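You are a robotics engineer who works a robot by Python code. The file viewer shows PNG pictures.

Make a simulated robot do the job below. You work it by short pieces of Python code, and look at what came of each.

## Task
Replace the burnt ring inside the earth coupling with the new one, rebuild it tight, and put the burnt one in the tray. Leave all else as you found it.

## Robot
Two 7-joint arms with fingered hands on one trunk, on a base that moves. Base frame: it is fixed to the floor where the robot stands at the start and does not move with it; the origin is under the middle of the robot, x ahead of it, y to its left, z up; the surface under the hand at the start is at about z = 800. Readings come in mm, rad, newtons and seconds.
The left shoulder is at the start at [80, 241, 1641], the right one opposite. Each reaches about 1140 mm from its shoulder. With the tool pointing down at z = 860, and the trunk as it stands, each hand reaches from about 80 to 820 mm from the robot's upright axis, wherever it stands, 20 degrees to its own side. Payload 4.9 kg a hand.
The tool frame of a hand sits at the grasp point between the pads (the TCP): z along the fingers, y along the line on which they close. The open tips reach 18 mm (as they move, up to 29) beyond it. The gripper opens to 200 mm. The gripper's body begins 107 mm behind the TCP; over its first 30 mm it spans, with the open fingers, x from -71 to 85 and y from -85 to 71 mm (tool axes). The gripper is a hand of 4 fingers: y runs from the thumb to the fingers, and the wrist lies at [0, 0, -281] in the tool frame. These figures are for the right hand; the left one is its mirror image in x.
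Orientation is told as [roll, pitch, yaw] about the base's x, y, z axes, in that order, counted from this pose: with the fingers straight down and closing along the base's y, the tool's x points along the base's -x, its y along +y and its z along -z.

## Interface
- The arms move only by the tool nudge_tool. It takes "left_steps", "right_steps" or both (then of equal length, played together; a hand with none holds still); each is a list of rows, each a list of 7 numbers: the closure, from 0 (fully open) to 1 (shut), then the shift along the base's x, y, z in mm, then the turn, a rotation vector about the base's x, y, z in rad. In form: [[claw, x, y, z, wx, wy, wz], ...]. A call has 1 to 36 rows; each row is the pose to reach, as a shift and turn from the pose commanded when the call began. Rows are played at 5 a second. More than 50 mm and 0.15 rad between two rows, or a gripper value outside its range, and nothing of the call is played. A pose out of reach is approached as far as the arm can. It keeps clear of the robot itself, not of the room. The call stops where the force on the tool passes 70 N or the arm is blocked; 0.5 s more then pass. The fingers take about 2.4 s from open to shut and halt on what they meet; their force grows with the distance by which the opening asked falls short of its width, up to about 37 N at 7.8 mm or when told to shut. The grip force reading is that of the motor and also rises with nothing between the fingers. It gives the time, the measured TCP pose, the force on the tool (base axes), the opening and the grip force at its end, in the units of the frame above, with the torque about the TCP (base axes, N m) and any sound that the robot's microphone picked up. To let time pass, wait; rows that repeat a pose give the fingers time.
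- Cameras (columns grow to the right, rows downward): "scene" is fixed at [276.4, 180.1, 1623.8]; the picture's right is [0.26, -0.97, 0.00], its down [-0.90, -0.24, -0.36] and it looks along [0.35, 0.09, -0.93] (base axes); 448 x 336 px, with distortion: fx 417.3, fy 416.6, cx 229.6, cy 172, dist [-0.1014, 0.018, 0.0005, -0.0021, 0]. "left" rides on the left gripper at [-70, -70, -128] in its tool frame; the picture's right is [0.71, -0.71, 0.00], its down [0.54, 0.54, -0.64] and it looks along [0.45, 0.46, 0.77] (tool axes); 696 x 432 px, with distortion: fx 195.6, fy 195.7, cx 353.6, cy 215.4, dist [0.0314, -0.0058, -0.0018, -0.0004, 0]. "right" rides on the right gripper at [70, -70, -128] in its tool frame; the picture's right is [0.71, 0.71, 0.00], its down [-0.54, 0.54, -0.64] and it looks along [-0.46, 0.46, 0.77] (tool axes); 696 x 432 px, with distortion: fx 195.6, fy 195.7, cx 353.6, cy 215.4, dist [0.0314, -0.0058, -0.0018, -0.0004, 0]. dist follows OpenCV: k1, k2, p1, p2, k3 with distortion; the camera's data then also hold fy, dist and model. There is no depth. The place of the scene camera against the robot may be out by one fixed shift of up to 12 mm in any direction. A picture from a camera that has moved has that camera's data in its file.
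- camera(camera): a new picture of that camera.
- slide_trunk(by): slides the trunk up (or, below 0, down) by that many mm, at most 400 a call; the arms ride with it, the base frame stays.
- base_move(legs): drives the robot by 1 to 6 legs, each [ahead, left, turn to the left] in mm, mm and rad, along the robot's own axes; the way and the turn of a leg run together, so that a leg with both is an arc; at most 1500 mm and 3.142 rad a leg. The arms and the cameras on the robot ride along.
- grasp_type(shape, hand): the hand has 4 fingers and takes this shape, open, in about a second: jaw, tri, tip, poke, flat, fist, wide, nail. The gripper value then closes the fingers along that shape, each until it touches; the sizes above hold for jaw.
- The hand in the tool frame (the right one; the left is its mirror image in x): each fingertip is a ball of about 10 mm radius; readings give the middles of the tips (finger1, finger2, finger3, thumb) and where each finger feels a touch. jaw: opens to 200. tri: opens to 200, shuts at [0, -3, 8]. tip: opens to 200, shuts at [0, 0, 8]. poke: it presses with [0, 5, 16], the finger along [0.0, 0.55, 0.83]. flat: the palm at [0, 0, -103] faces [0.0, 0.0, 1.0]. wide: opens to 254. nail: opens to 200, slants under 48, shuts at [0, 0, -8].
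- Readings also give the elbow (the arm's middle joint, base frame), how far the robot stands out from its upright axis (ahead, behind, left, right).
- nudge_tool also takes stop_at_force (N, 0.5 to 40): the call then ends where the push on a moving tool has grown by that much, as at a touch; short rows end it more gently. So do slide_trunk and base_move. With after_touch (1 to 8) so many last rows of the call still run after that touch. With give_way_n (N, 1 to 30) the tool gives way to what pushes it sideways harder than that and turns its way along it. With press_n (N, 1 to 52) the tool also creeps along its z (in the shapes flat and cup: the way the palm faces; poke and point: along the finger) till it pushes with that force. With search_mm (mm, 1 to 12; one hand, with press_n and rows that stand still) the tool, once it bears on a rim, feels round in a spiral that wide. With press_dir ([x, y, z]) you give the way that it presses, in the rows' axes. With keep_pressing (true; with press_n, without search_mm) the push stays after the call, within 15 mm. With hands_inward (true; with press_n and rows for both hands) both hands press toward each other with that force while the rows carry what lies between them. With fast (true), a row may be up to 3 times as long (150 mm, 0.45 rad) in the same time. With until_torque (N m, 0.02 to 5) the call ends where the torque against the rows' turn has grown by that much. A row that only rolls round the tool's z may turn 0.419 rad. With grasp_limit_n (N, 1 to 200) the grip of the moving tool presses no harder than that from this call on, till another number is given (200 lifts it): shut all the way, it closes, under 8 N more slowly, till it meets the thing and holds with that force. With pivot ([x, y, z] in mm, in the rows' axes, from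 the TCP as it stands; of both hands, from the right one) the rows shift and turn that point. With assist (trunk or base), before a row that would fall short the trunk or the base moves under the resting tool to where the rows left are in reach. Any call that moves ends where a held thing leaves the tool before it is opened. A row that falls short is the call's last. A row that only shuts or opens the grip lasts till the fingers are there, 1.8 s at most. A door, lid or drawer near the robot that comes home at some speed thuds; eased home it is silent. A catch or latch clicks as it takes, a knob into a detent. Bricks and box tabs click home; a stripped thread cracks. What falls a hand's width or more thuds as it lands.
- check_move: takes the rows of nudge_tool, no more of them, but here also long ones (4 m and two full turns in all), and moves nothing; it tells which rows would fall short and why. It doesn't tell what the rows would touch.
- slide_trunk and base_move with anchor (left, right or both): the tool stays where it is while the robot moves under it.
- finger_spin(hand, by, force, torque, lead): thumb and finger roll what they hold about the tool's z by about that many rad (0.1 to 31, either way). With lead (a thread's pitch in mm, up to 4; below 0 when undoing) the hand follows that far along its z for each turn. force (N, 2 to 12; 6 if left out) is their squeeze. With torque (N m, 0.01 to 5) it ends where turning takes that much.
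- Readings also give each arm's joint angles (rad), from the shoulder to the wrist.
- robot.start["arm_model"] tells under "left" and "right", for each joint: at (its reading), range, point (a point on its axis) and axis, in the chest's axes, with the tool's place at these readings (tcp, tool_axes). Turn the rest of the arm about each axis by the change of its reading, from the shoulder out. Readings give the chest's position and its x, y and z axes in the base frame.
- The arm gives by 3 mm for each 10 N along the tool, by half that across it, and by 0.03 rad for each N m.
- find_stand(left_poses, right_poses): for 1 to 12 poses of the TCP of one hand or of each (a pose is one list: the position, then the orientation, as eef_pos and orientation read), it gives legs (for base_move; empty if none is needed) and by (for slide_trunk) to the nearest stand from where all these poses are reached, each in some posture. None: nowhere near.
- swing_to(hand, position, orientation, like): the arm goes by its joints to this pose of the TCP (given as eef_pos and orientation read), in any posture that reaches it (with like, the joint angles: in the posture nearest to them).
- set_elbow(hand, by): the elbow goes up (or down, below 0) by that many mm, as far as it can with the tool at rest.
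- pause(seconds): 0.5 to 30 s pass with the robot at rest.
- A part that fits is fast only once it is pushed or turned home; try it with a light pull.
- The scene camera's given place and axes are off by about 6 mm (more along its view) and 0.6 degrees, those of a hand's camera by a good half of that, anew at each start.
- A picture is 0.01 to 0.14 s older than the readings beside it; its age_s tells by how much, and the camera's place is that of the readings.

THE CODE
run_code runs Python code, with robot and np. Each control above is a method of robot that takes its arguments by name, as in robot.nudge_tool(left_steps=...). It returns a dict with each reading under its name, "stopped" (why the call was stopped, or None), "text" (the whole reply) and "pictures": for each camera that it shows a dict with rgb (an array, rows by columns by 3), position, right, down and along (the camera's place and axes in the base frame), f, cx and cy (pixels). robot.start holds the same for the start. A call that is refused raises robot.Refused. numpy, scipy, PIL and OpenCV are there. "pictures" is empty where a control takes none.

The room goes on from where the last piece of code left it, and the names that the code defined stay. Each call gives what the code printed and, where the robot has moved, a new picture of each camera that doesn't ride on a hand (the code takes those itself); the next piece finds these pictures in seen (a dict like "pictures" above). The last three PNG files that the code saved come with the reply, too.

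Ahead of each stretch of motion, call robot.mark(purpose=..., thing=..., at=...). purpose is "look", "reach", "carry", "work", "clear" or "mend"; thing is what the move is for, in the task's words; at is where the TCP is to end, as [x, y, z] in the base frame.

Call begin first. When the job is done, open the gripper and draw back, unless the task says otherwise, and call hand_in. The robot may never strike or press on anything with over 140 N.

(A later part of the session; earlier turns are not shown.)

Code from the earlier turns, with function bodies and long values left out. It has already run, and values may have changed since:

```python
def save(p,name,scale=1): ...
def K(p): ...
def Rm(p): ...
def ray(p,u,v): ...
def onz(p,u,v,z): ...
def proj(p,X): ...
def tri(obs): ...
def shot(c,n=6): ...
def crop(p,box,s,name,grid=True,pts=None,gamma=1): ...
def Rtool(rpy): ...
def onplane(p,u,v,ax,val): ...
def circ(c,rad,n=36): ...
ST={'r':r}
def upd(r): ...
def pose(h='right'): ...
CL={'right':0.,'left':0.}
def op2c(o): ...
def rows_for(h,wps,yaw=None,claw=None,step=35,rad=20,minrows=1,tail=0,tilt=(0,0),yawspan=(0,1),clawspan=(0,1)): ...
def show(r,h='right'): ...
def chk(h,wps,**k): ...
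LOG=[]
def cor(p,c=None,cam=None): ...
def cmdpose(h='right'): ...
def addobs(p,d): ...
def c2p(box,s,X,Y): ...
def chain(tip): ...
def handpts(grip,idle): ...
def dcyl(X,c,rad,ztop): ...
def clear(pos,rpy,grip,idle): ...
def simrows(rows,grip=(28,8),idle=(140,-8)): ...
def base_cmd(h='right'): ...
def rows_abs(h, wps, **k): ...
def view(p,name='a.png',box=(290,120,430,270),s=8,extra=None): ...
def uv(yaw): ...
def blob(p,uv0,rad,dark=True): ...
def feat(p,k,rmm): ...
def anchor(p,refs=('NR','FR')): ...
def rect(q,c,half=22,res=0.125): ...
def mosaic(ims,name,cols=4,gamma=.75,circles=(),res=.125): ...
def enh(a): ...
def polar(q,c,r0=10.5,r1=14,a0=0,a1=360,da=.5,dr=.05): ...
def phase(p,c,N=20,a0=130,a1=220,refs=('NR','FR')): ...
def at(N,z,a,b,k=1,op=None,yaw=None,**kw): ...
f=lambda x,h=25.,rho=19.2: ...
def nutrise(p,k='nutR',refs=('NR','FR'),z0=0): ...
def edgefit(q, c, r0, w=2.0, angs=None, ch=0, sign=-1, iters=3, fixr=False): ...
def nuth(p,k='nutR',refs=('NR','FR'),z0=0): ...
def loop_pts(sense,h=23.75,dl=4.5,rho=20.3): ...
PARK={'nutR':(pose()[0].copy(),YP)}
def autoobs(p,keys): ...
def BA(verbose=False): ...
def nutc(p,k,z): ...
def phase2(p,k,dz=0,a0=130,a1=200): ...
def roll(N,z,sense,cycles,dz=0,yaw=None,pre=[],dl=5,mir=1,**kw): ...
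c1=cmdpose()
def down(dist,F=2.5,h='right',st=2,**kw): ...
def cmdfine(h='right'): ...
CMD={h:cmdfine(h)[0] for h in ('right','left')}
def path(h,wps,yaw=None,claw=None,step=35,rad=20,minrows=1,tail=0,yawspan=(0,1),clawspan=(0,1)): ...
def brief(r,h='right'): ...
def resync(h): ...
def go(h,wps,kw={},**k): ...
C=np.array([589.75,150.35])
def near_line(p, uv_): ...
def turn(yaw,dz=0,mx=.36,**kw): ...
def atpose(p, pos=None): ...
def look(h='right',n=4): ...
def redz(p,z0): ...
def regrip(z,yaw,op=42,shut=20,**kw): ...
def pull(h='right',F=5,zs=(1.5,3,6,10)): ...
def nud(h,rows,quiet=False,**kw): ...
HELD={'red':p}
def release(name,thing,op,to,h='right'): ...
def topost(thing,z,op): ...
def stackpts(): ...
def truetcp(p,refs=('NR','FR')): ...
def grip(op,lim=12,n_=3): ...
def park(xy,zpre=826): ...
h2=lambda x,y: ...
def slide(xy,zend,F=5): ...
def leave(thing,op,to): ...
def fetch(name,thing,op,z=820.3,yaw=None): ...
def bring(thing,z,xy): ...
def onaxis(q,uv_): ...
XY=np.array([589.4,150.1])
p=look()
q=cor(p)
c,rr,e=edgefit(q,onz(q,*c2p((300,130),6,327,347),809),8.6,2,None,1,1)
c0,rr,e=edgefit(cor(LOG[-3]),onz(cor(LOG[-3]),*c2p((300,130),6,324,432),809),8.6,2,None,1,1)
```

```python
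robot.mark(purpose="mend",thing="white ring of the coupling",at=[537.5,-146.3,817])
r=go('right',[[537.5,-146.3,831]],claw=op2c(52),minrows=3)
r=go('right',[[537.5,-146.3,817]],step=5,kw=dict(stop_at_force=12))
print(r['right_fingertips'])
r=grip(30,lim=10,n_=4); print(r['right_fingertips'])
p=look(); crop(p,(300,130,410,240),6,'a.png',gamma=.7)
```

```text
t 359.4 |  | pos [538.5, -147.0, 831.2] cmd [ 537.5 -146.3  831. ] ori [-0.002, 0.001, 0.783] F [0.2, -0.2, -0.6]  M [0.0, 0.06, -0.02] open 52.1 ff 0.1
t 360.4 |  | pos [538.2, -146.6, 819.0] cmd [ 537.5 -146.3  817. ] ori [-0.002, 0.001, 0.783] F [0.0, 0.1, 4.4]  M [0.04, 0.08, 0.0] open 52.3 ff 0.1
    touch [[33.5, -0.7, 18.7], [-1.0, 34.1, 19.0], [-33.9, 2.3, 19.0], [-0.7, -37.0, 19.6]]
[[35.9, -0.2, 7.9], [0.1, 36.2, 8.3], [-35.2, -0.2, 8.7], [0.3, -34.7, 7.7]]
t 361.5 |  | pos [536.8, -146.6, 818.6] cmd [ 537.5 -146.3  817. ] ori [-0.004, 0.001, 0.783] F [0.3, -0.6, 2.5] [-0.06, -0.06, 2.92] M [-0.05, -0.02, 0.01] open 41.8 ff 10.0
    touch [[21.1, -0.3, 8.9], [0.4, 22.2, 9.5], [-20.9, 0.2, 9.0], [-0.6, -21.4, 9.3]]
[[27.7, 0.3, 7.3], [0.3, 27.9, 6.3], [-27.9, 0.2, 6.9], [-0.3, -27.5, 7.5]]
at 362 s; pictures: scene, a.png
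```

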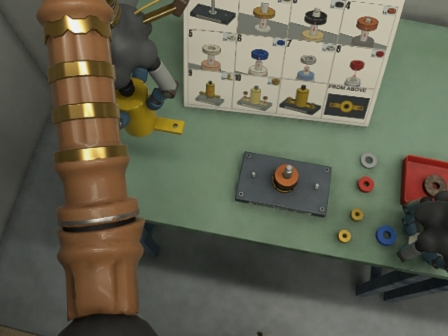

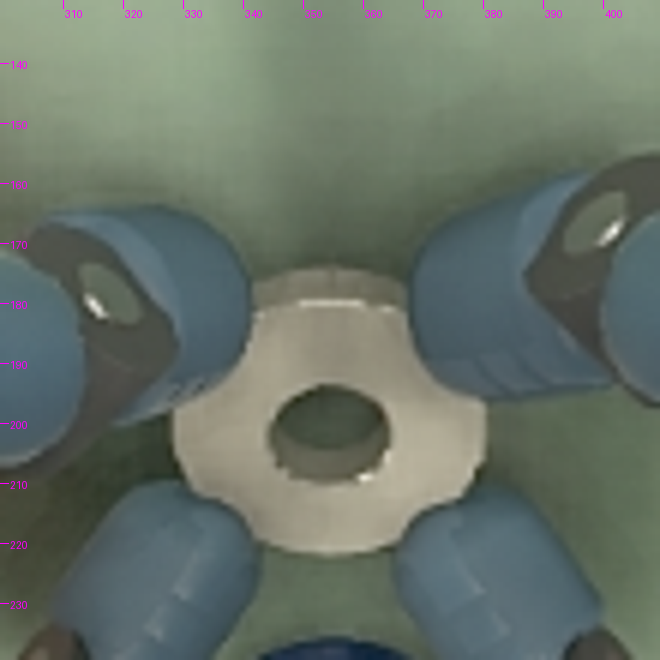

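```python
r=nud('right',[[CL['right'],0,0,-1.5,0,0,0],[CL['right'],0,0,-3,0,0,0]]); print(r['right_fingertips'])
robot.mark(purpose="carry",thing="white ring of the coupling",at=[590,150,878])
r=nud('right',[[CL['right'],0,0,z,0,0,0] for z in (2.5,5,7.5,10)]); print(r['right_fingertips'])
p=look(); crop(p,(300,130,410,240),6,'a.png',gamma=.7)
```

```text
t 362.0 |  | pos [536.8, -146.5, 818.3] cmd [ 537.5 -146.3  814. ] ori [-0.003, 0.0, 0.783] F [0.7, -1.1, 7.2]  M [-0.04, -0.08, 0.02] open 42.5 ff 9.9
    touch [[22.4, -0.4, 8.7], [-0.2, 22.1, 8.7], [-20.6, 0.2, 8.0], [-0.3, -21.7, 11.2]]
[[27.7, 0.3, 7.3], [0.3, 27.9, 6.3], [-27.9, 0.2, 6.9], [-0.3, -27.5, 7.5]]
t 363.1 |  | pos [536.6, -146.9, 823.2] cmd [ 537.5 -146.3  824. ] ori [-0.002, 0.002, 0.785] F [-0.4, 0.3, -1.3]  M [-0.01, 0.01, 0.0] open 42.5 ff 10.2
    touch [[21.6, 0.2, 9.6], [0.4, 22.1, 8.7], [-20.4, 0.8, 9.1], [0.4, -21.4, 9.4]]
[[27.7, 0.3, 7.3], [0.3, 27.9, 6.3], [-27.9, 0.2, 6.9], [-0.3, -27.5, 7.5]]
at 363 s; pictures: scene, a.png
```

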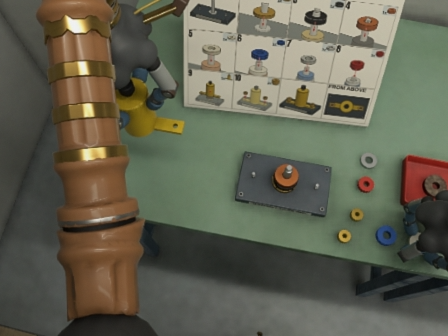

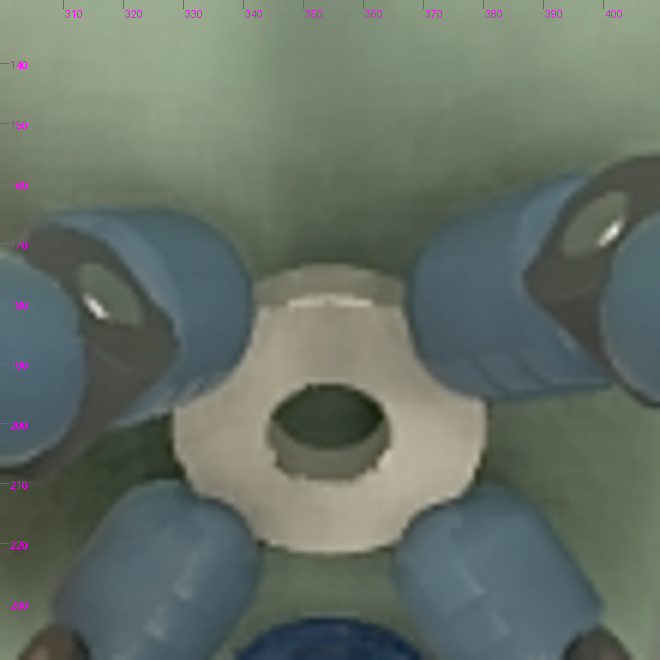

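```python
def borepix(p,uv0,rad,ztool):
    q=cor(p); z=p['tcp'][2]-ztool
    c,rr,e=edgefit(q,onz(q,*uv0,z),rad,1.8,None,1,0); return proj(q,c)[0].round(2),((c-p['tcp'])).round(2),round(rr,2),round(e,2)
a=borepix(p,(354.3,201.5),8.7,9.3)
r=upd(robot.pause(seconds=1.5)); brief(r)
p=look(); b=borepix(p,(354.3,201.5),8.7,9.3); print(a,b)
if abs(a[0]-b[0]).max()<.35 and 'right_touch' in r and all(r['right_touch']):
    bring('white ring of the coupling',878,XY); print(ST['r'].get('right_touch'))
    r=slide(XY,910)
    p=look(n=6); crop(p,(300,130,410,260),8,'a.png',gamma=.7); print(truetcp(p)[0],borepix(p,(354.3,201.5),8.7,9.3))
```

```text
t 364.6 |  | pos [536.9, -146.9, 823.2] cmd [ 537.5 -146.3  824. ] ori [-0.002, 0.002, 0.785] F [0.0, 0.6, -0.8] [0.07, 0.0, -0.2] M [0.02, -0.01, -0.02] open 41.8 ff 10.4
    touch [[20.7, 0.0, 10.0], [0.9, 21.8, 9.3], [-21.3, -0.1, 9.9], [0.6, -20.0, 10.1]]
(array([354.28, 202.02]), array([ 0.47,  1.71, -9.3 ]), np.float64(8.79), 0.11) (array([354.41, 202.04]), array([ 0.37,  1.79, -9.3 ]), np.float64(8.68), 0.09)
t 367.7 |  | pos [589.2, 149.4, 928.4] cmd [589.4 150.1 928. ] ori [-0.004, 0.004, 0.785] F [0.2, 0.2, -0.8]  M [0.03, -0.01, 0.0] open 41.8 ff 4.9
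    touch [[21.7, 0.5, 10.0], [-0.3, 22.3, 10.0], [-20.8, -0.2, 9.8], [0.2, -20.9, 9.9]]
[[21.7, 0.5, 10.0], [-0.3, 22.3, 10.0], [-20.8, -0.2, 9.8], [0.2, -20.9, 9.9]]
t 368.8 | stopped in row 4 (right hand): the held thing left the tool; the commanded pose is now the | pos [589.8, 148.9, 919.5] cmd [589.4 150.1 919. ] ori [-0.002, 0.002, 0.785] F [0.2, -0.6, 0.3]  M [0.01, 0.01, -0.01] open 33.7 ff 9.4
[590.06 148.4  919.26] (array([356.9 , 200.24]), array([-1.53, -1.22, -9.3 ]), np.float64(7.61), 0.34)
at 369 s; pictures: scene, a.png
```

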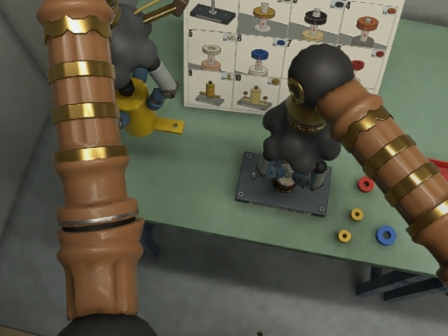

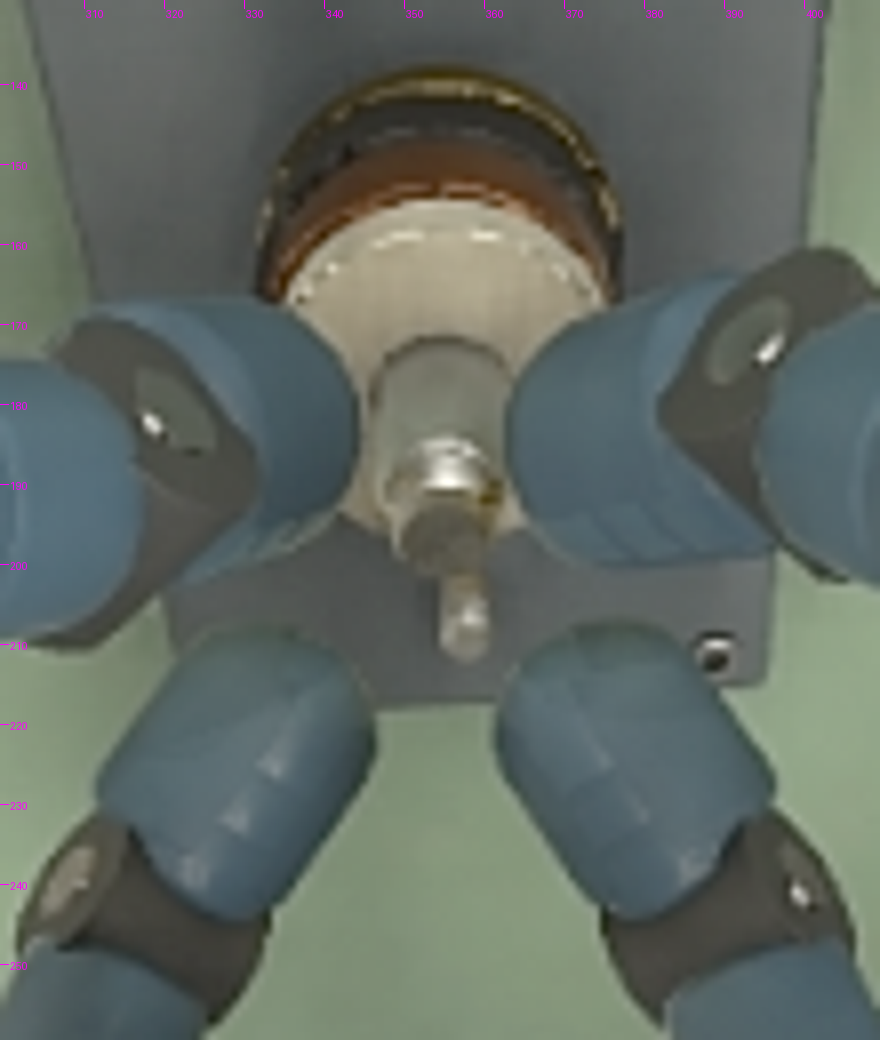

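```python
print(r['stopped']); print([l for l in r['text'].split('\n') if 'sound' in l.lower() or 'heard' in l.lower()])
crop(p,(315,125,395,215),12,'a.png',gamma=.8,pts=proj(anchor(p),np.r_[circ([C[0],C[1],869.5],21.7,30)]))
crop(HELD['blue'],(315,125,395,215),12,'b.png',gamma=.8,pts=proj(anchor(HELD['blue']),np.r_[circ([C[0],C[1],869.5],21.7,30)]))
```

```text
stopped in row 4 (right hand): the held thing left the tool; the commanded pose is now the measured one
[]
at 369 s; pictures: a.png, b.png
```

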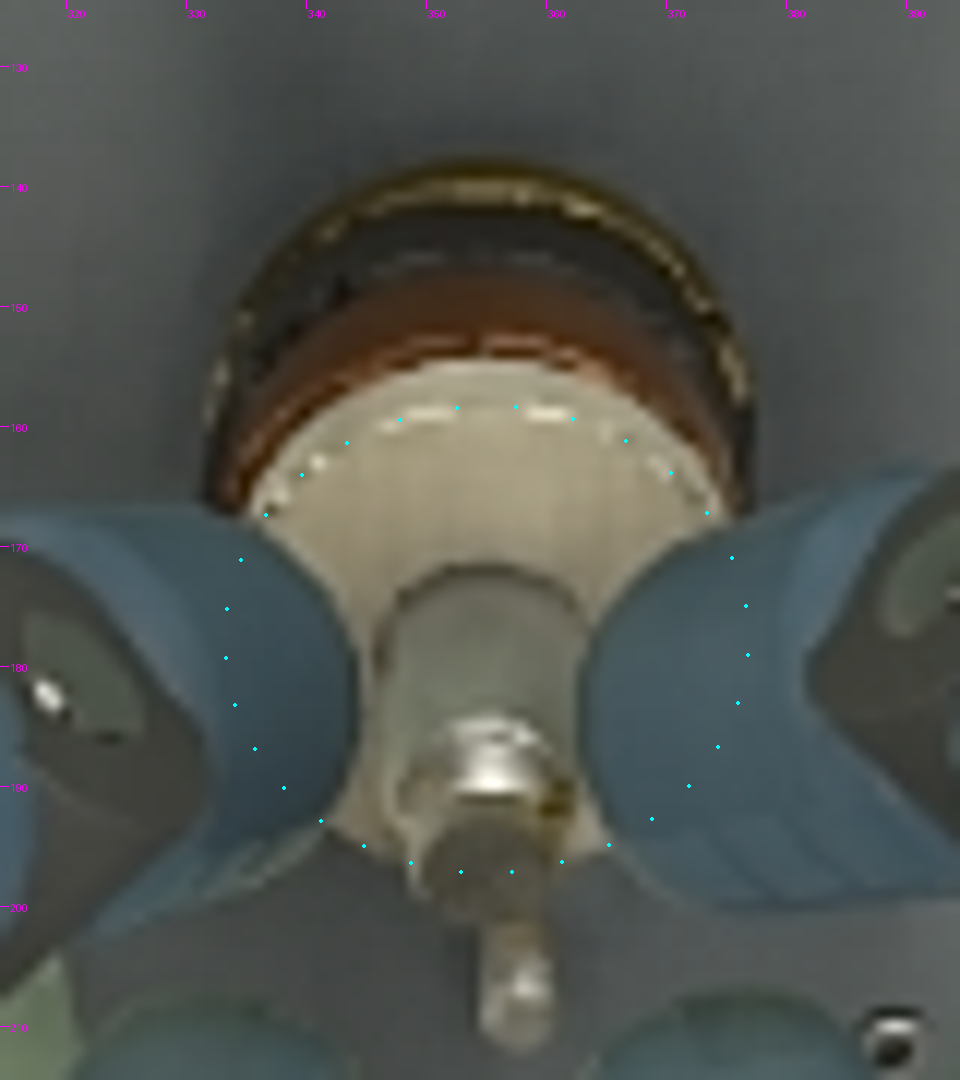

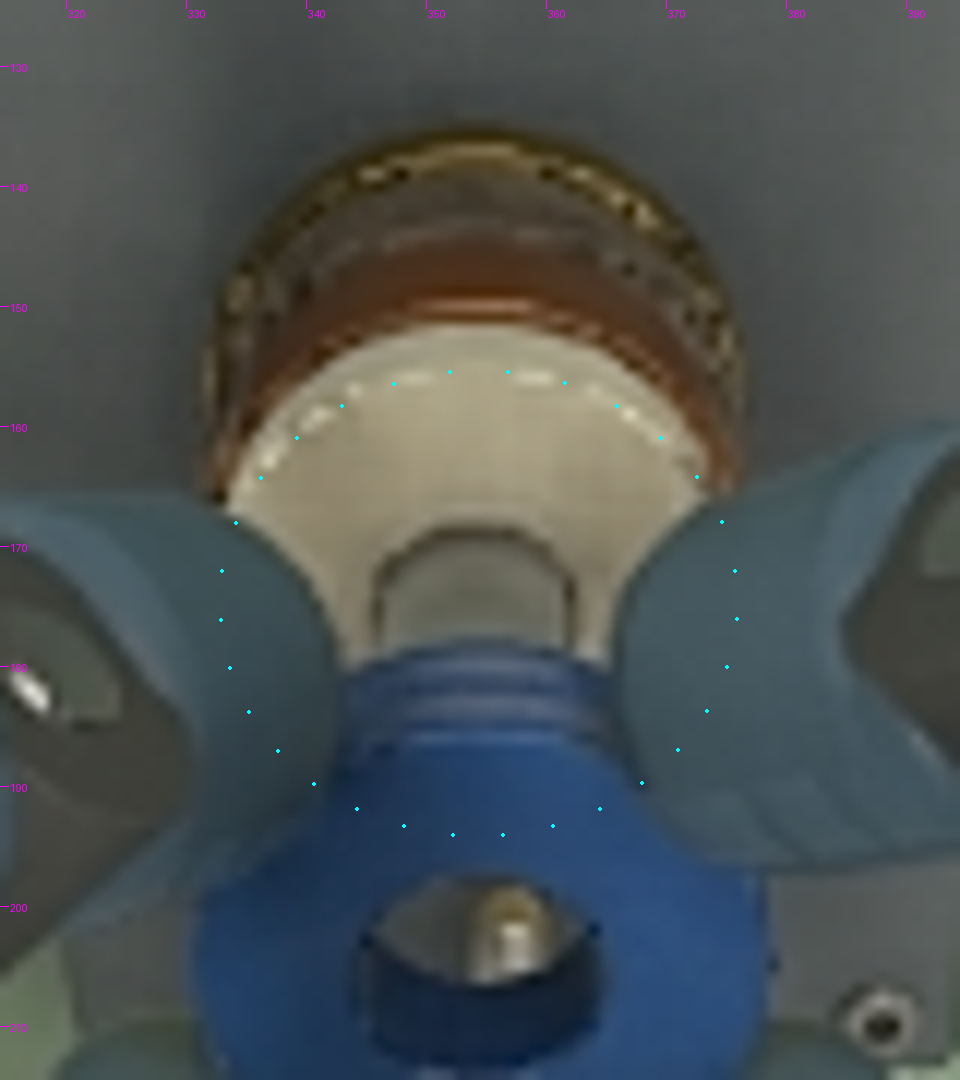

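```python
CMD['right']=cmdfine()[0]; print(CMD['right'])
r=fetch('blue','blue ring of the coupling',50,z=824)
r=go('right',[[*PARK['blue'][0][:2],817.5]],step=4,kw=dict(stop_at_force=12))
r=grip(26,lim=12,n_=4)
p=look(); crop(p,(300,130,410,240),6,'b.png',gamma=.7); print(borepix(p,(354.3,205),8.7,5.5))
if max(t[2] for t in r['right_touch'])<8.3:
    bring('blue ring of the coupling',887,XY)
    r=slide(XY,909)
    p=look(n=6); crop(p,(300,130,410,260),8,'a.png',gamma=.7); print(truetcp(p)[0],borepix(p,(354.3,205),8.7,5.5))
```

```text
[589.75 149.98 919.  ]
t 371.7 |  | pos [535.8, -77.1, 823.4] cmd [537. -78. 824.] ori [-0.002, 0.004, 0.785] F [-0.4, 0.6, 0.2]  M [-0.01, 0.03, 0.0] open 49.8 ff 0.0
t 372.6 |  | pos [537.8, -78.7, 818.5] cmd [537.  -78.  817.5] ori [-0.002, 0.0, 0.785] F [-1.1, 0.3, 4.1]  M [-0.01, 0.01, 0.01] open 50.8 ff 0.0
    touch [[33.1, 2.7, 19.2], [-2.4, 33.3, 19.1], [-32.1, 1.0, 19.2], [0.0, -36.6, 18.4]]
t 373.7 |  | pos [536.9, -78.2, 818.7] cmd [537.  -78.  817.5] ori [-0.004, 0.002, 0.785] F [0.2, -0.4, 0.8] [-0.06, -0.05, 3.34] M [-0.05, -0.04, 0.01] open 40.1 ff 11.7
    touch [[19.8, -0.4, 6.8], [-0.2, 20.7, 5.7], [-18.9, -1.3, 6.4], [-0.2, -20.2, 6.9]]
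(array([354.63, 204.92]), array([-0.07, -1.47, -5.5 ]), np.float64(8.71), 0.18)
t 376.3 |  | pos [590.1, 148.3, 926.4] cmd [589.4 150.1 928. ] ori [-0.003, 0.006, 0.783] F [1.0, 0.2, -0.5]  M [-0.01, -0.03, 0.04] open 39.2 ff 12.5
    touch [[20.3, 0.0, 6.8], [-0.5, 20.4, 7.8], [-18.7, -0.9, 7.0], [0.0, -19.1, 6.7]]
t 377.5 |  | pos [590.0, 150.1, 909.3] cmd [589.4 150.1 909. ] ori [-0.001, 0.001, 0.784] F [0.3, 0.2, -0.3]  M [-0.01, 0.0, -0.02] open 39.2 ff 11.9
    touch [[19.6, -0.1, 6.7], [-0.2, 19.8, 7.6], [-19.4, -1.2, 6.9], [0.6, -19.4, 6.5]]
[590.74 149.12 908.47] (array([354.66, 204.65]), array([-0.65,  1.28, -5.5 ]), np.float64(8.44), 0.16)
at 378 s; pictures: scene, b.png, a.png
```

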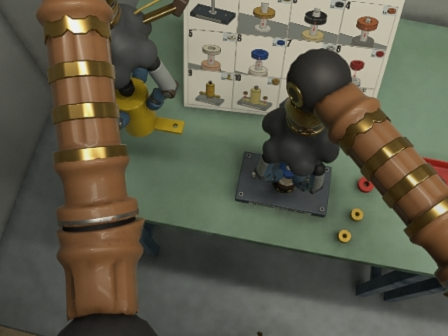

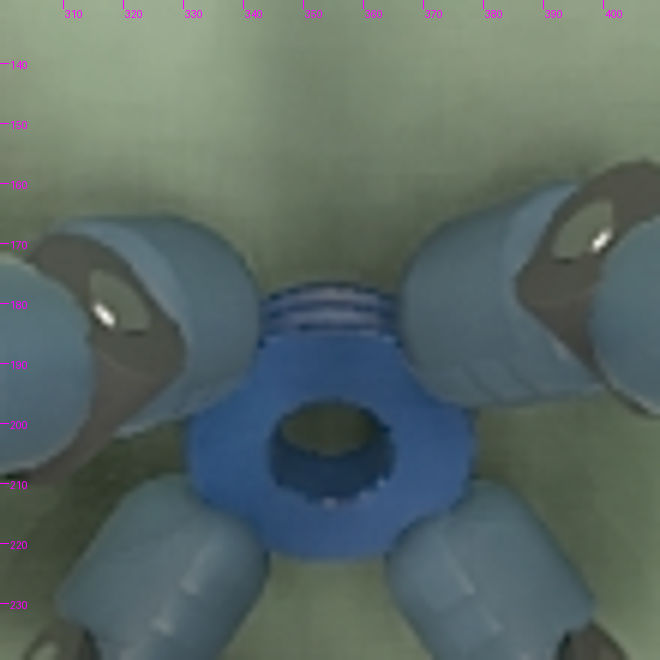

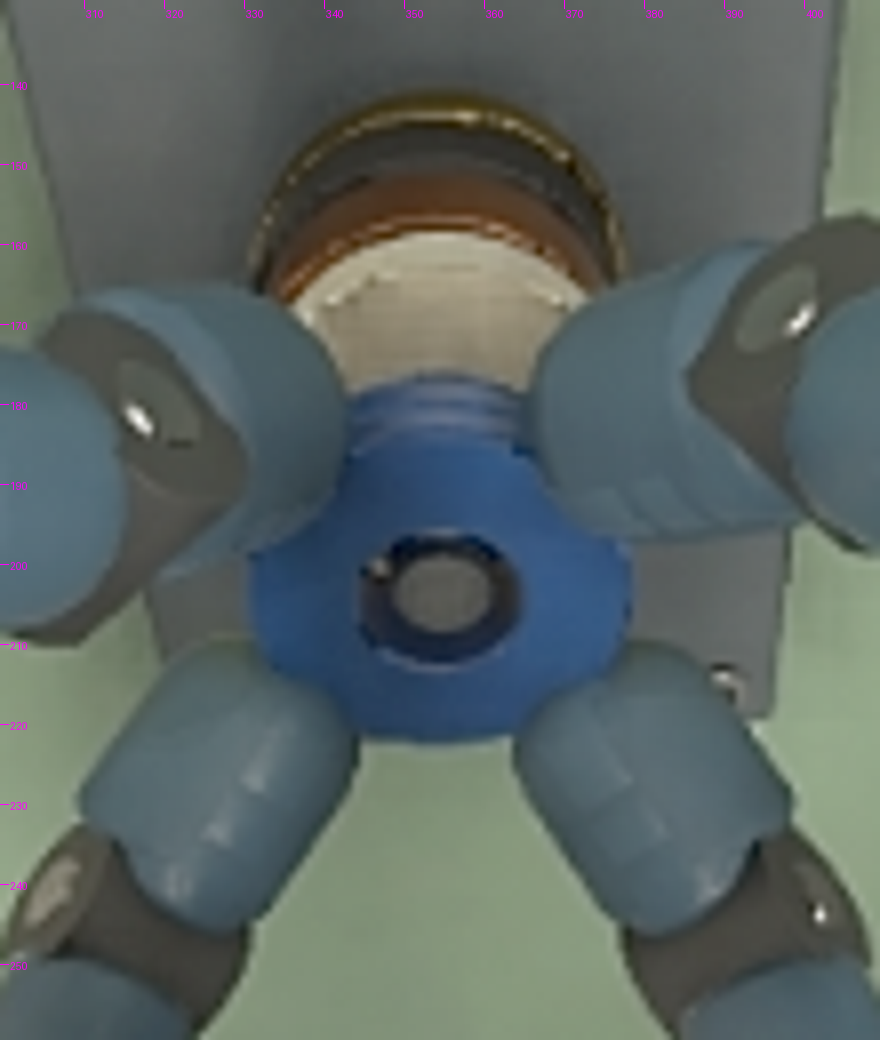

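```python
r=nud('right',[[CL['right'],-0.1,0.6,-1,0,0,0]],quiet=True)
r=slide(CMD['right'][:2].copy(),883,F=6)
p=look(n=6); crop(p,(300,130,410,260),8,'a.png',gamma=.7,pts=proj(anchor(p),circ([C[0],C[1],882],19.5,30))); print(truetcp(p)[0])
```

```text
t 379.9 | stopped in row 6 (right hand): the force on the tool changed by as much as was asked; the  | pos [590.0, 151.4, 886.6] cmd [589.3 150.7 885.4] ori [-0.001, 0.001, 0.784] F [0.1, 0.4, 1.1]  M [-0.01, -0.02, 0.01] open 39.2 ff 11.6
    touch [[20.5, -0.4, 7.0], [-0.7, 19.7, 7.1], [-18.7, -0.6, 7.0], [0.4, -19.6, 7.4]]
[590.6  150.07 886.37]
at 380 s; pictures: scene, a.png
```

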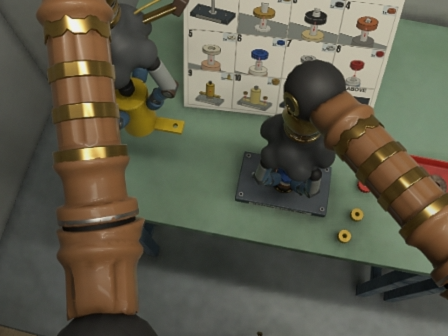

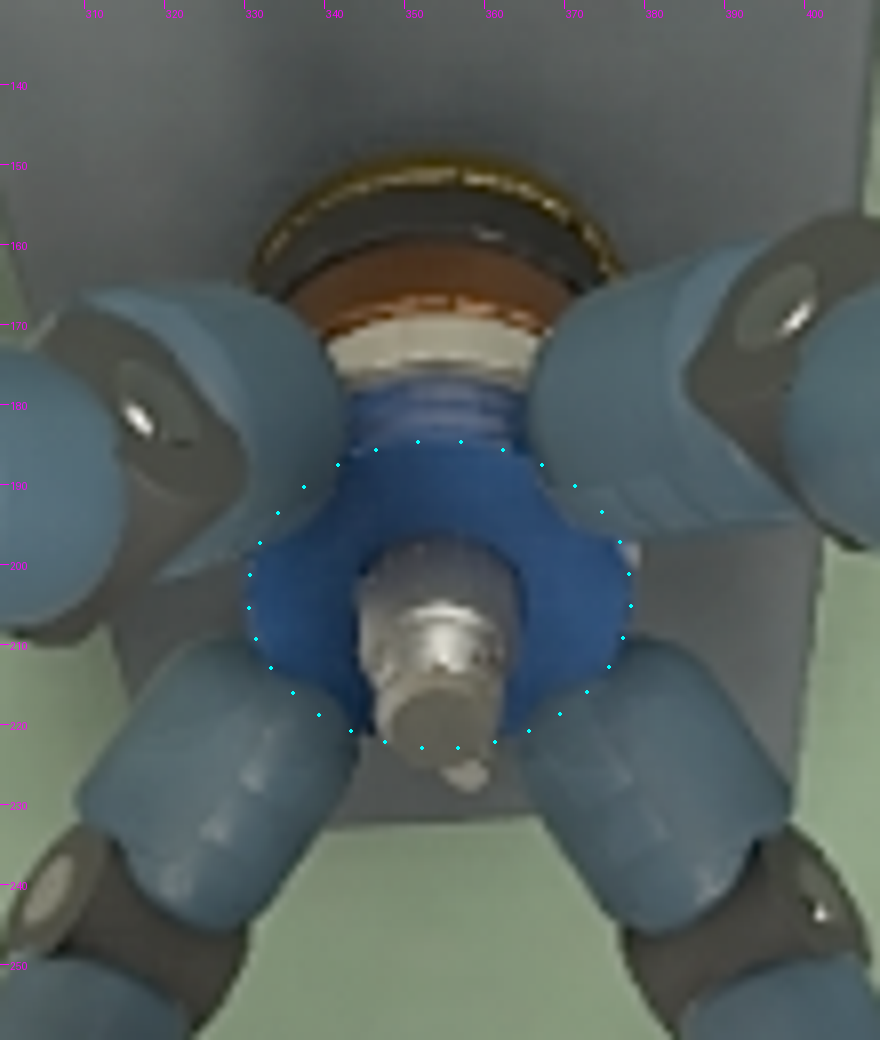

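```python
leave('blue ring of the coupling',51,[590,150,948])
YNL=np.radians(-18.5); Ps=PARK['silver'][0]; c=CMD['right']
robot.mark(purpose="reach",thing="silver ring of the coupling",at=[692,-18,812])
r=go('right',[[c[0],c[1],945],[Ps[0],Ps[1],915],[Ps[0],Ps[1],880]],yaw=YNL,step=32,rad=22,yawspan=(.15,1))
r=upd(robot.grasp_type(shape='nail',hand='right')); CL['right']=0; brief(r); print(r['right_fingertips'])
p=look(n=6); save(p,'b.png',2)
r=go('right',[[Ps[0],Ps[1],845]],claw=op2c(46),tail=1); print(r['right_fingertips'])
p=look(n=6); save(p,'a.png',2)
```

```text
t 383.5 |  | pos [693.8, -18.1, 880.2] cmd [692. -18. 880.] ori [-0.005, 0.001, -0.327] F [0.0, -0.2, -0.6]  M [0.04, 0.02, -0.02] open 51.6 ff 0.0
t 384.4 |  | pos [693.6, -18.2, 880.2] cmd [692. -18. 880.] ori [-0.005, -0.001, -0.325] F [-0.2, 0.2, -0.3]  M [-0.02, 0.02, -0.01] open 189.1 ff 0.1
[[136.1, 0.4, -3.7], [-0.2, 108.3, 9.5], [-136.5, -0.2, -5.2], [-0.3, -109.0, 7.8]]
t 386.8 |  | pos [692.7, -17.2, 847.2] cmd [692. -18. 845.] ori [-0.005, -0.001, -0.325] F [0.1, -0.5, -0.1]  M [0.02, 0.01, 0.03] open 69.6 ff 0.1
[[142.3, -0.5, -10.0], [0.2, 37.3, -0.6], [-146.3, -0.3, -13.4], [0.1, -49.6, 7.7]]
at 387 s; pictures: scene, b.png, a.png
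```

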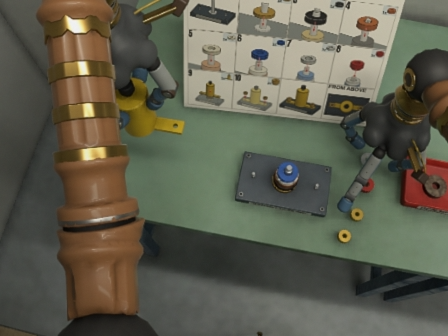

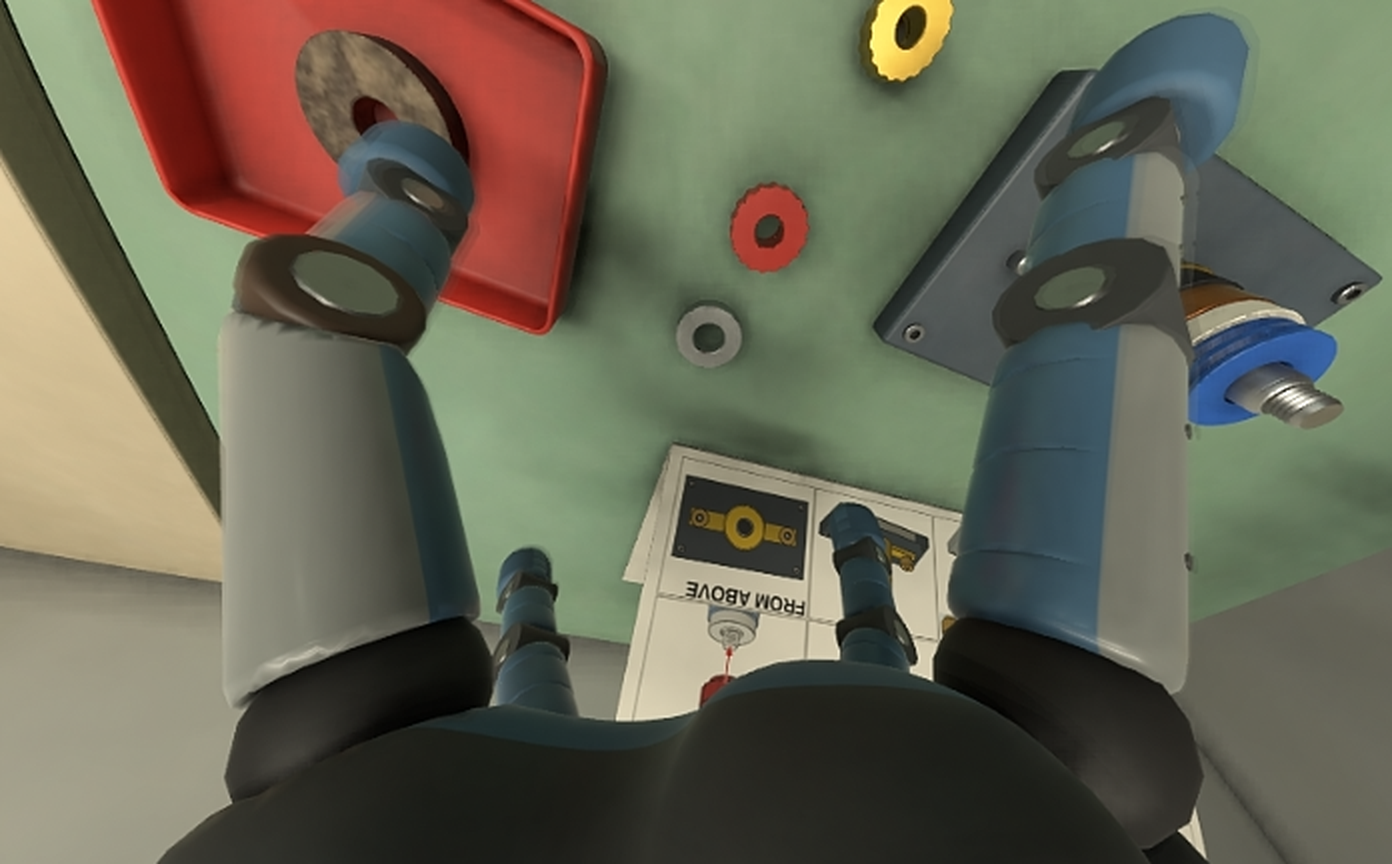

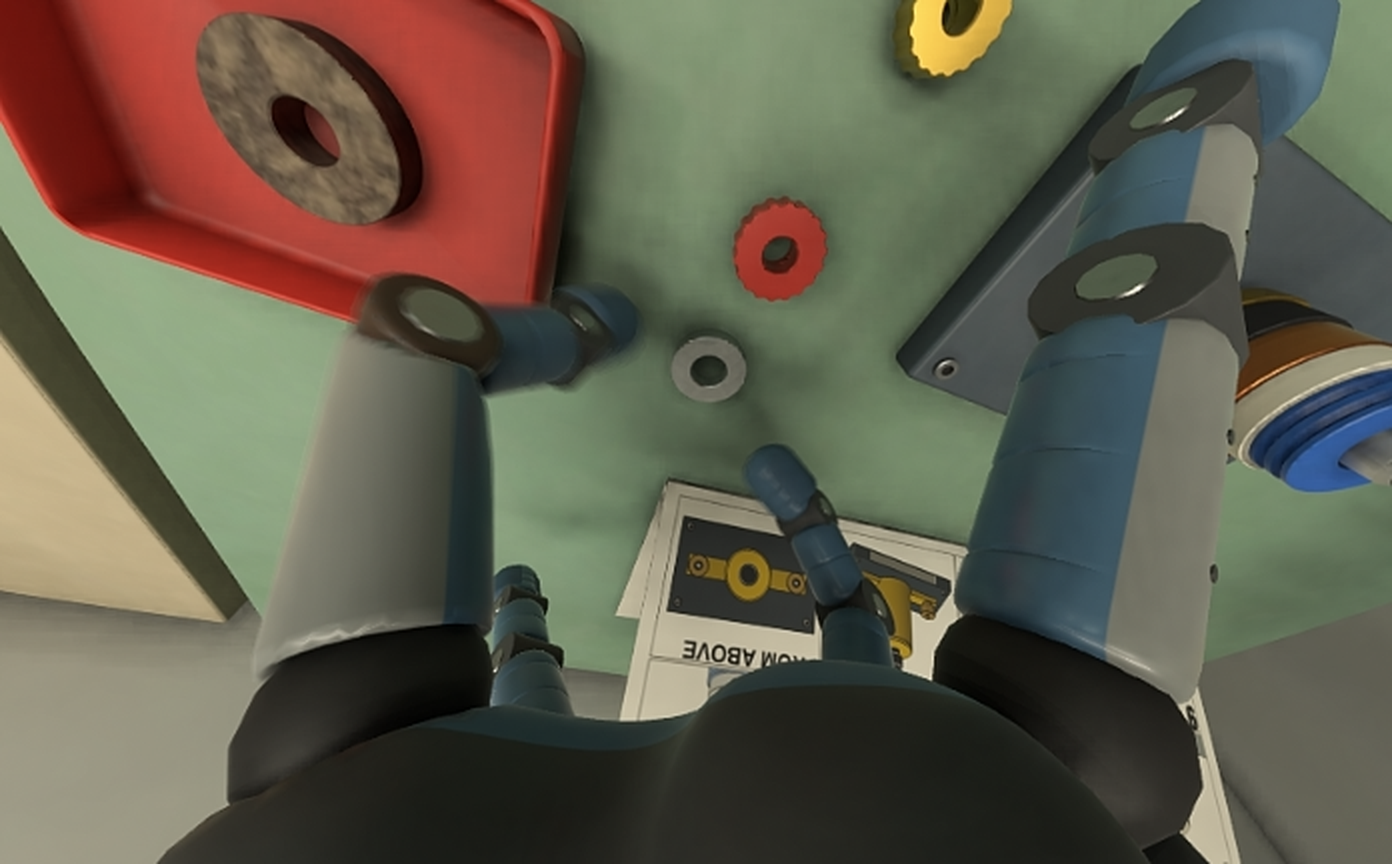

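```python
r=upd(robot.camera(camera='right')); brief(r); print(r['right_fingertips'])
p=look(n=6); q=cor(p)
c,rr,e=edgefit(q,onz(q,354.3,185.3,808.7),8.7,2,None,1,1); print(c,rr,e,c-p['tcp'])
c1,rr,e=edgefit(cor(LOG[-3]),onz(cor(LOG[-3]),354.3,168.8,808.7),8.7,2,None,1,1); print(c1,rr,e)
crop(p,(270,120,430,280),7,'a.png',pts=proj(q,np.r_[circ(c,18,24),p['tips']@Rtool(p['ori']).T+p['tcp']]))
```

```text
Traceback (most recent call last):
  File "code83", line 2, in <module>
    r=upd(robot.camera(camera='right')); brief(r); print(r['right_fingertips'])
                                         ~~~~~^^^
  File "code49", line 28, in brief
    print('t',r['t'],'|',(r['stopped'] or '')[:90],'| pos',r[h+'_eef_pos'],'cmd',CMD[h],'ori',r[h+'_orientation'],'F',r[h+'_contact_force'],r.get(h+'_mean force',''),'M',r[h+'_moment'],'open',r[h+'_opening'],'ff',r[h+'_finger_force'])
              ~^^^^^
KeyError: 't'
at 387 s; pictures: none, as the robot has not moved
```

```python
r=upd(robot.pause(seconds=0.5)); brief(r); print(r['right_fingertips'])
p=look(n=6); q=cor(p)
c,rr,e=edgefit(q,onz(q,354.3,185.3,808.7),8.7,2,None,1,1); print(c,rr,e,c-p['tcp'])
c1,rr,e=edgefit(cor(LOG[-3]),onz(cor(LOG[-3]),354.3,168.8,808.7),8.7,2,None,1,1); print(c1,rr,e)
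crop(p,(270,120,430,280),7,'a.png',pts=proj(q,np.r_[circ(c,18,24),p['tips']@Rtool(p['ori']).T+p['tcp']]))
```

```text
t 387.8 |  | pos [692.5, -17.6, 846.9] cmd [692. -18. 845.] ori [-0.005, -0.001, -0.325] F [-0.8, 0.4, 0.6] [-0.09, -0.04, -0.21] M [0.02, -0.03, 0.01] open 47.3 ff 0.1
[[144.9, 0.3, -12.1], [-0.4, 31.7, -8.9], [-144.5, -0.1, -13.0], [-0.7, -32.6, -7.9]]
[694.3  -17.52 808.7 ] 8.729968174978696 0.21169954312133932 [  1.8    0.08 -38.2 ]
[693.21 -17.58 808.7 ] 8.81734810169112 0.1322752957235167
at 388 s; pictures: scene, a.png
```

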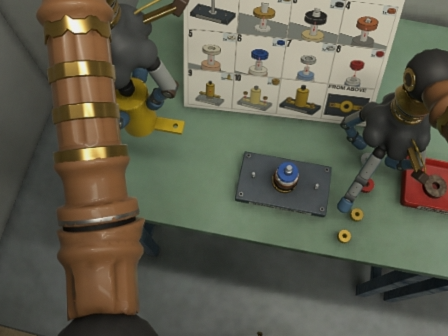

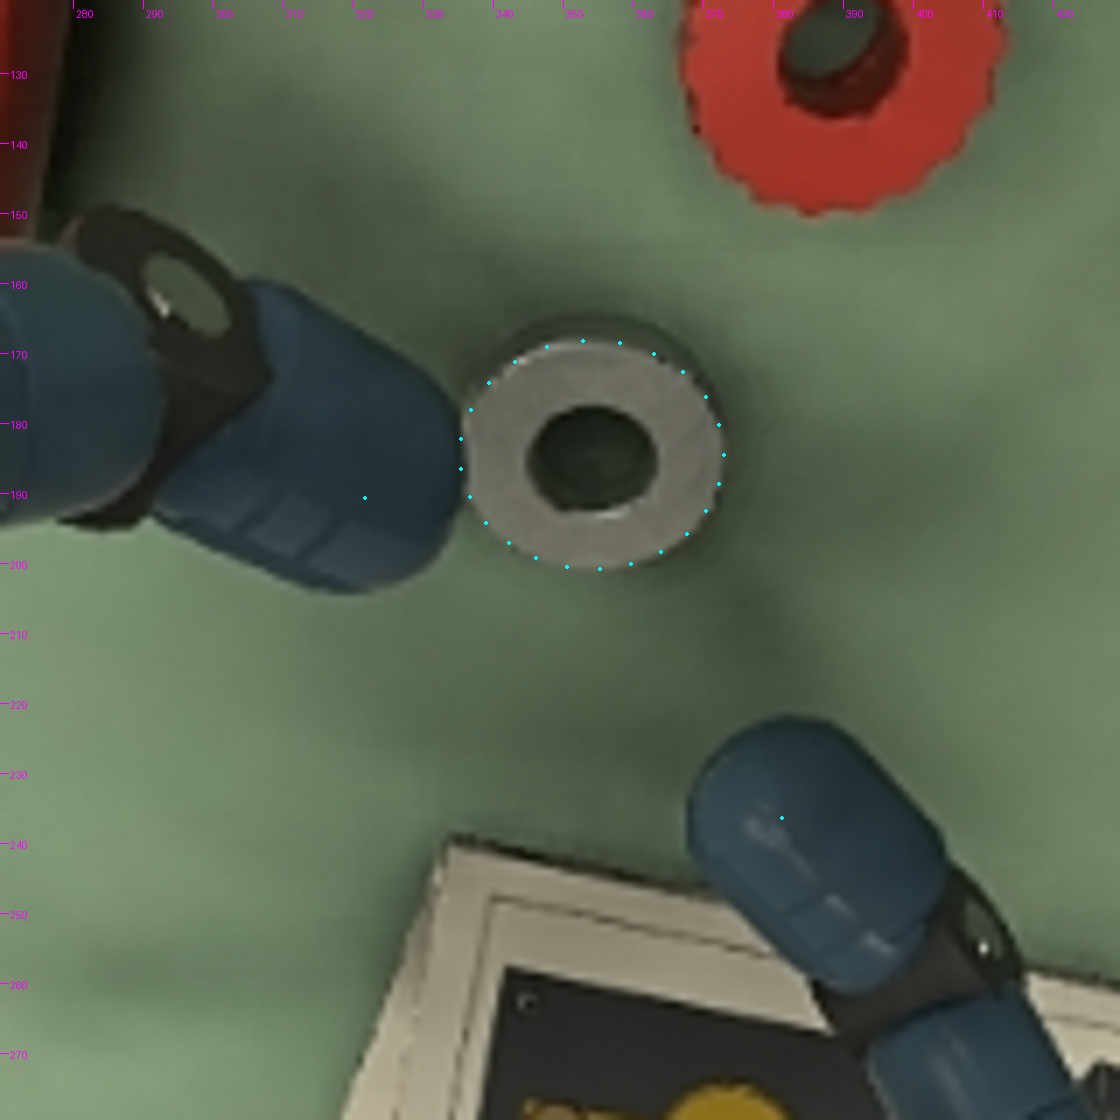

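```python
r=go('right',[[693.2,-17.9,820],[693.2,-17.9,807]],step=10,kw=dict(stop_at_force=6))
r=nud('right',[[CL['right'],0,0,0,0,0,0]]*4,press_n=3)
r=nud('right',[[1.0,0,0,0,0,0,0]]*2,press_n=3,grasp_limit_n=5); print(r['right_fingertips'])
p=look(); crop(p,(280,130,420,270),6,'b.png',gamma=.7)
robot.mark(purpose="carry",thing="silver ring of the coupling",at=[590,150,885])
r=nud('right',[[1.0,0,0,z,0,0,0] for z in (4,10)]); print(r['right_fingertips'])
p=look(); crop(p,(280,130,420,270),7,'a.png',gamma=.7)
```

```text
t 390.3 |  | pos [694.4, -17.9, 807.7] cmd [693.2 -17.9 807. ] ori [-0.005, -0.001, -0.325] F [-0.4, 0.5, 0.1]  M [-0.02, 0.01, 0.01] open 47.3 ff 0.1
t 391.6 |  | pos [693.5, -16.6, 802.0] cmd [693.2  -17.9  803.05] ori [-0.005, -0.001, -0.325] F [-0.7, 0.8, 0.2] [0.02, -0.02, -0.19] M [-0.01, -0.02, -0.01] open 47.3 ff 0.0
t 393.7 |  | pos [694.5, -16.4, 802.3] cmd [693.2  -17.9  801.57] ori [-0.003, 0.001, -0.325] F [-0.2, 0.2, 5.5] [-0.21, -0.45, 5.74] M [0.03, 0.12, -0.06] open 31.6 ff 4.9
    touch [[134.8, 0.5, 3.4], [-1.2, 16.8, -6.9], [-136.1, 0.6, 2.9], [0.8, -17.9, -7.4]]
[[134.7, -0.1, -3.9], [-0.8, 24.5, -8.5], [-136.1, -0.2, -5.1], [-0.3, -25.9, -8.6]]
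t 394.6 |  | pos [693.4, -17.7, 811.9] cmd [693.2  -17.9  811.57] ori [-0.005, 0.001, -0.325] F [0.0, -0.2, -0.1]  M [-0.01, 0.04, 0.01] open 31.6 ff 4.9
    touch [[123.1, -0.1, 12.1], [-1.3, 16.6, -7.1], None, [1.7, -17.9, -6.7]]
[[122.7, 0.0, 3.5], [-0.8, 24.5, -8.5], [-122.5, -0.1, 3.1], [-0.3, -25.9, -8.6]]
at 395 s; pictures: scene, b.png, a.png
```

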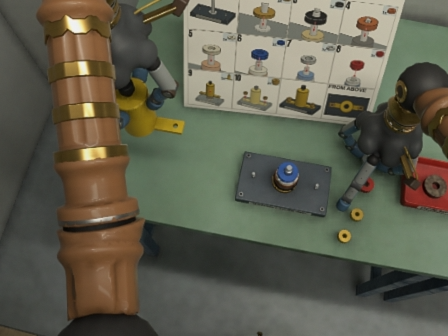

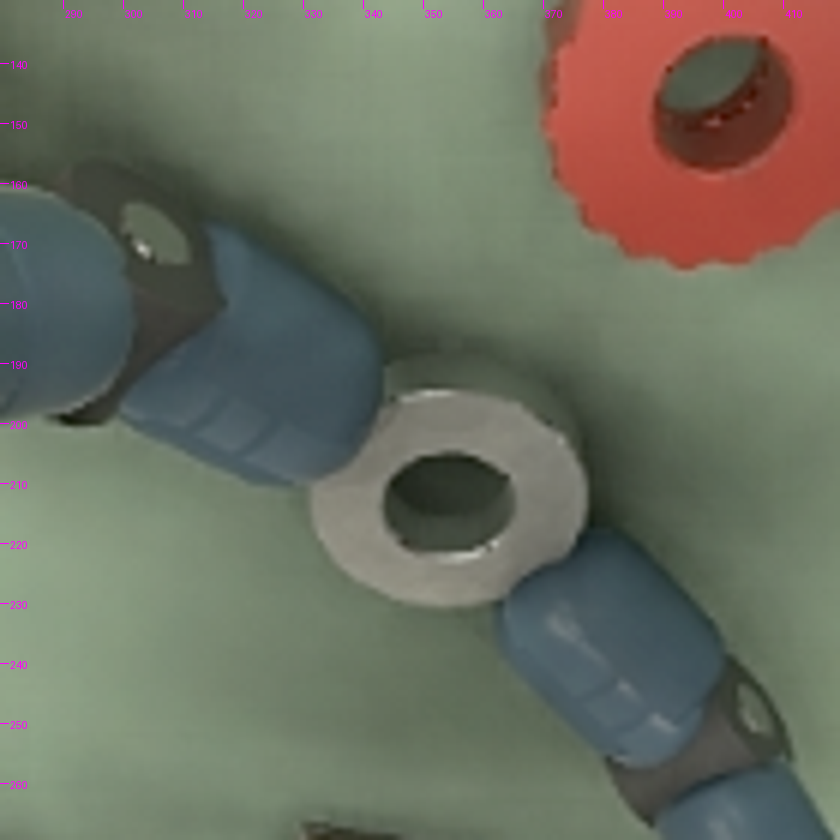

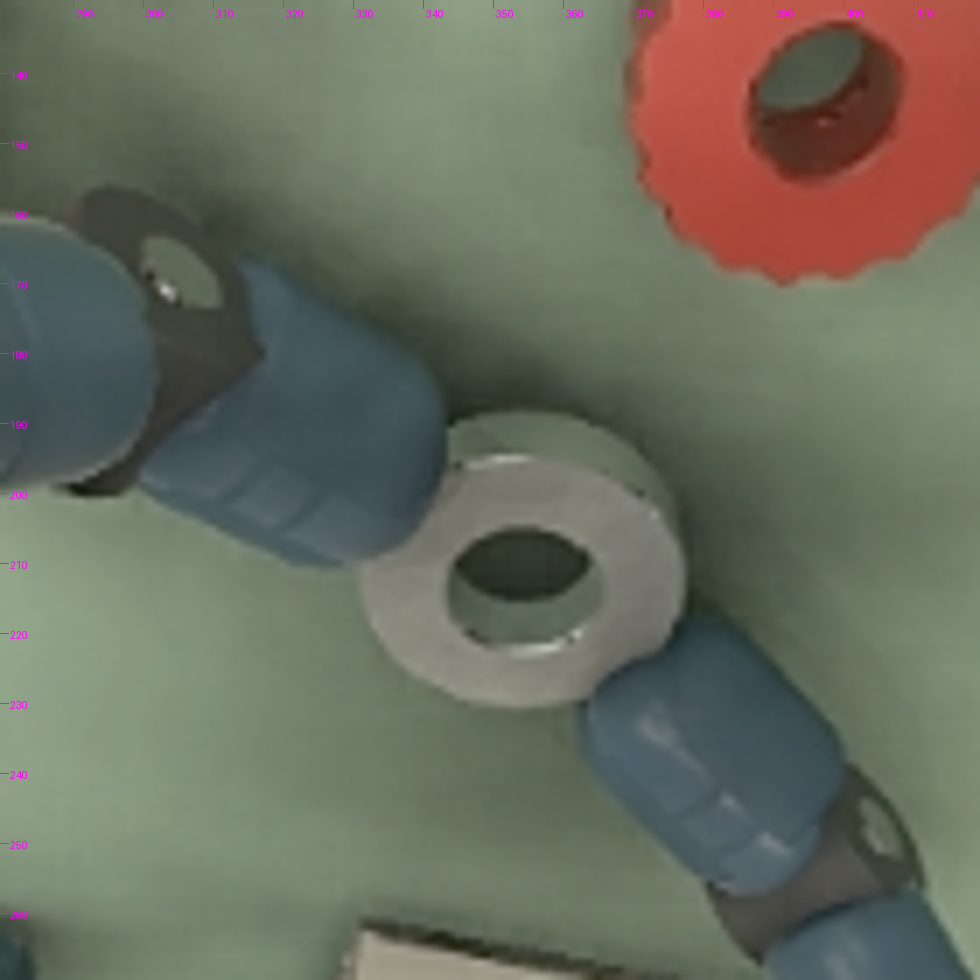

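```python
b=borepix(p,(354.4,213.3),8.7,-7); print(b)
off=b[1][:2]; tgt=C-off*0.8+[-0.3,-0.1]; print(tgt)
c=CMD['right']
r=go('right',[[c[0],c[1],870],[tgt[0]+35,tgt[1]-58,928],[tgt[0],tgt[1],930],[tgt[0],tgt[1],910]],step=32,rad=22)
p=look(n=4); b2=borepix(p,(354.4,213.3),8.7,-7); print(b2); crop(p,(300,130,410,260),8,'b.png',gamma=.7)
if r.get('right_touch') and r['right_touch'][1] and abs(b2[0]-b[0]).max()<1.5:
    r=slide(tgt,894.5,F=4)
    p=look(n=4); crop(p,(300,130,410,260),8,'a.png',gamma=.7); print(borepix(p,(354.4,213.3),8.7,-7))
```

```text
(array([354.18, 213.85]), array([-0.7 , -1.27,  7.  ]), np.float64(8.68), 0.21)
[590.01 151.27]
t 397.2 |  | pos [589.0, 149.9, 910.9] cmd [590.01 151.27 910.  ] ori [-0.005, 0.003, -0.325] F [0.2, 0.4, -1.2]  M [0.01, 0.01, 0.02] open 31.6 ff 5.2
    touch [None, [-1.3, 17.3, -6.9], None, [0.7, -18.4, -7.1]]
(array([353.87, 214.2 ]), array([-0.03,  0.22,  7.  ]), np.float64(8.3), 0.36)
t 398.8 |  | pos [589.4, 152.7, 895.5] cmd [590.01 151.27 894.5 ] ori [-0.003, 0.003, -0.325] F [0.2, -0.6, -1.1]  M [0.04, 0.03, 0.0] open 31.6 ff 4.9
    touch [None, [-1.5, 17.2, -6.6], None, [1.9, -18.0, -7.3]]
(array([354.19, 213.89]), array([1.23, 0.56, 7.  ]), np.float64(8.57), 0.23)
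at 399 s; pictures: scene, b.png, a.png
```

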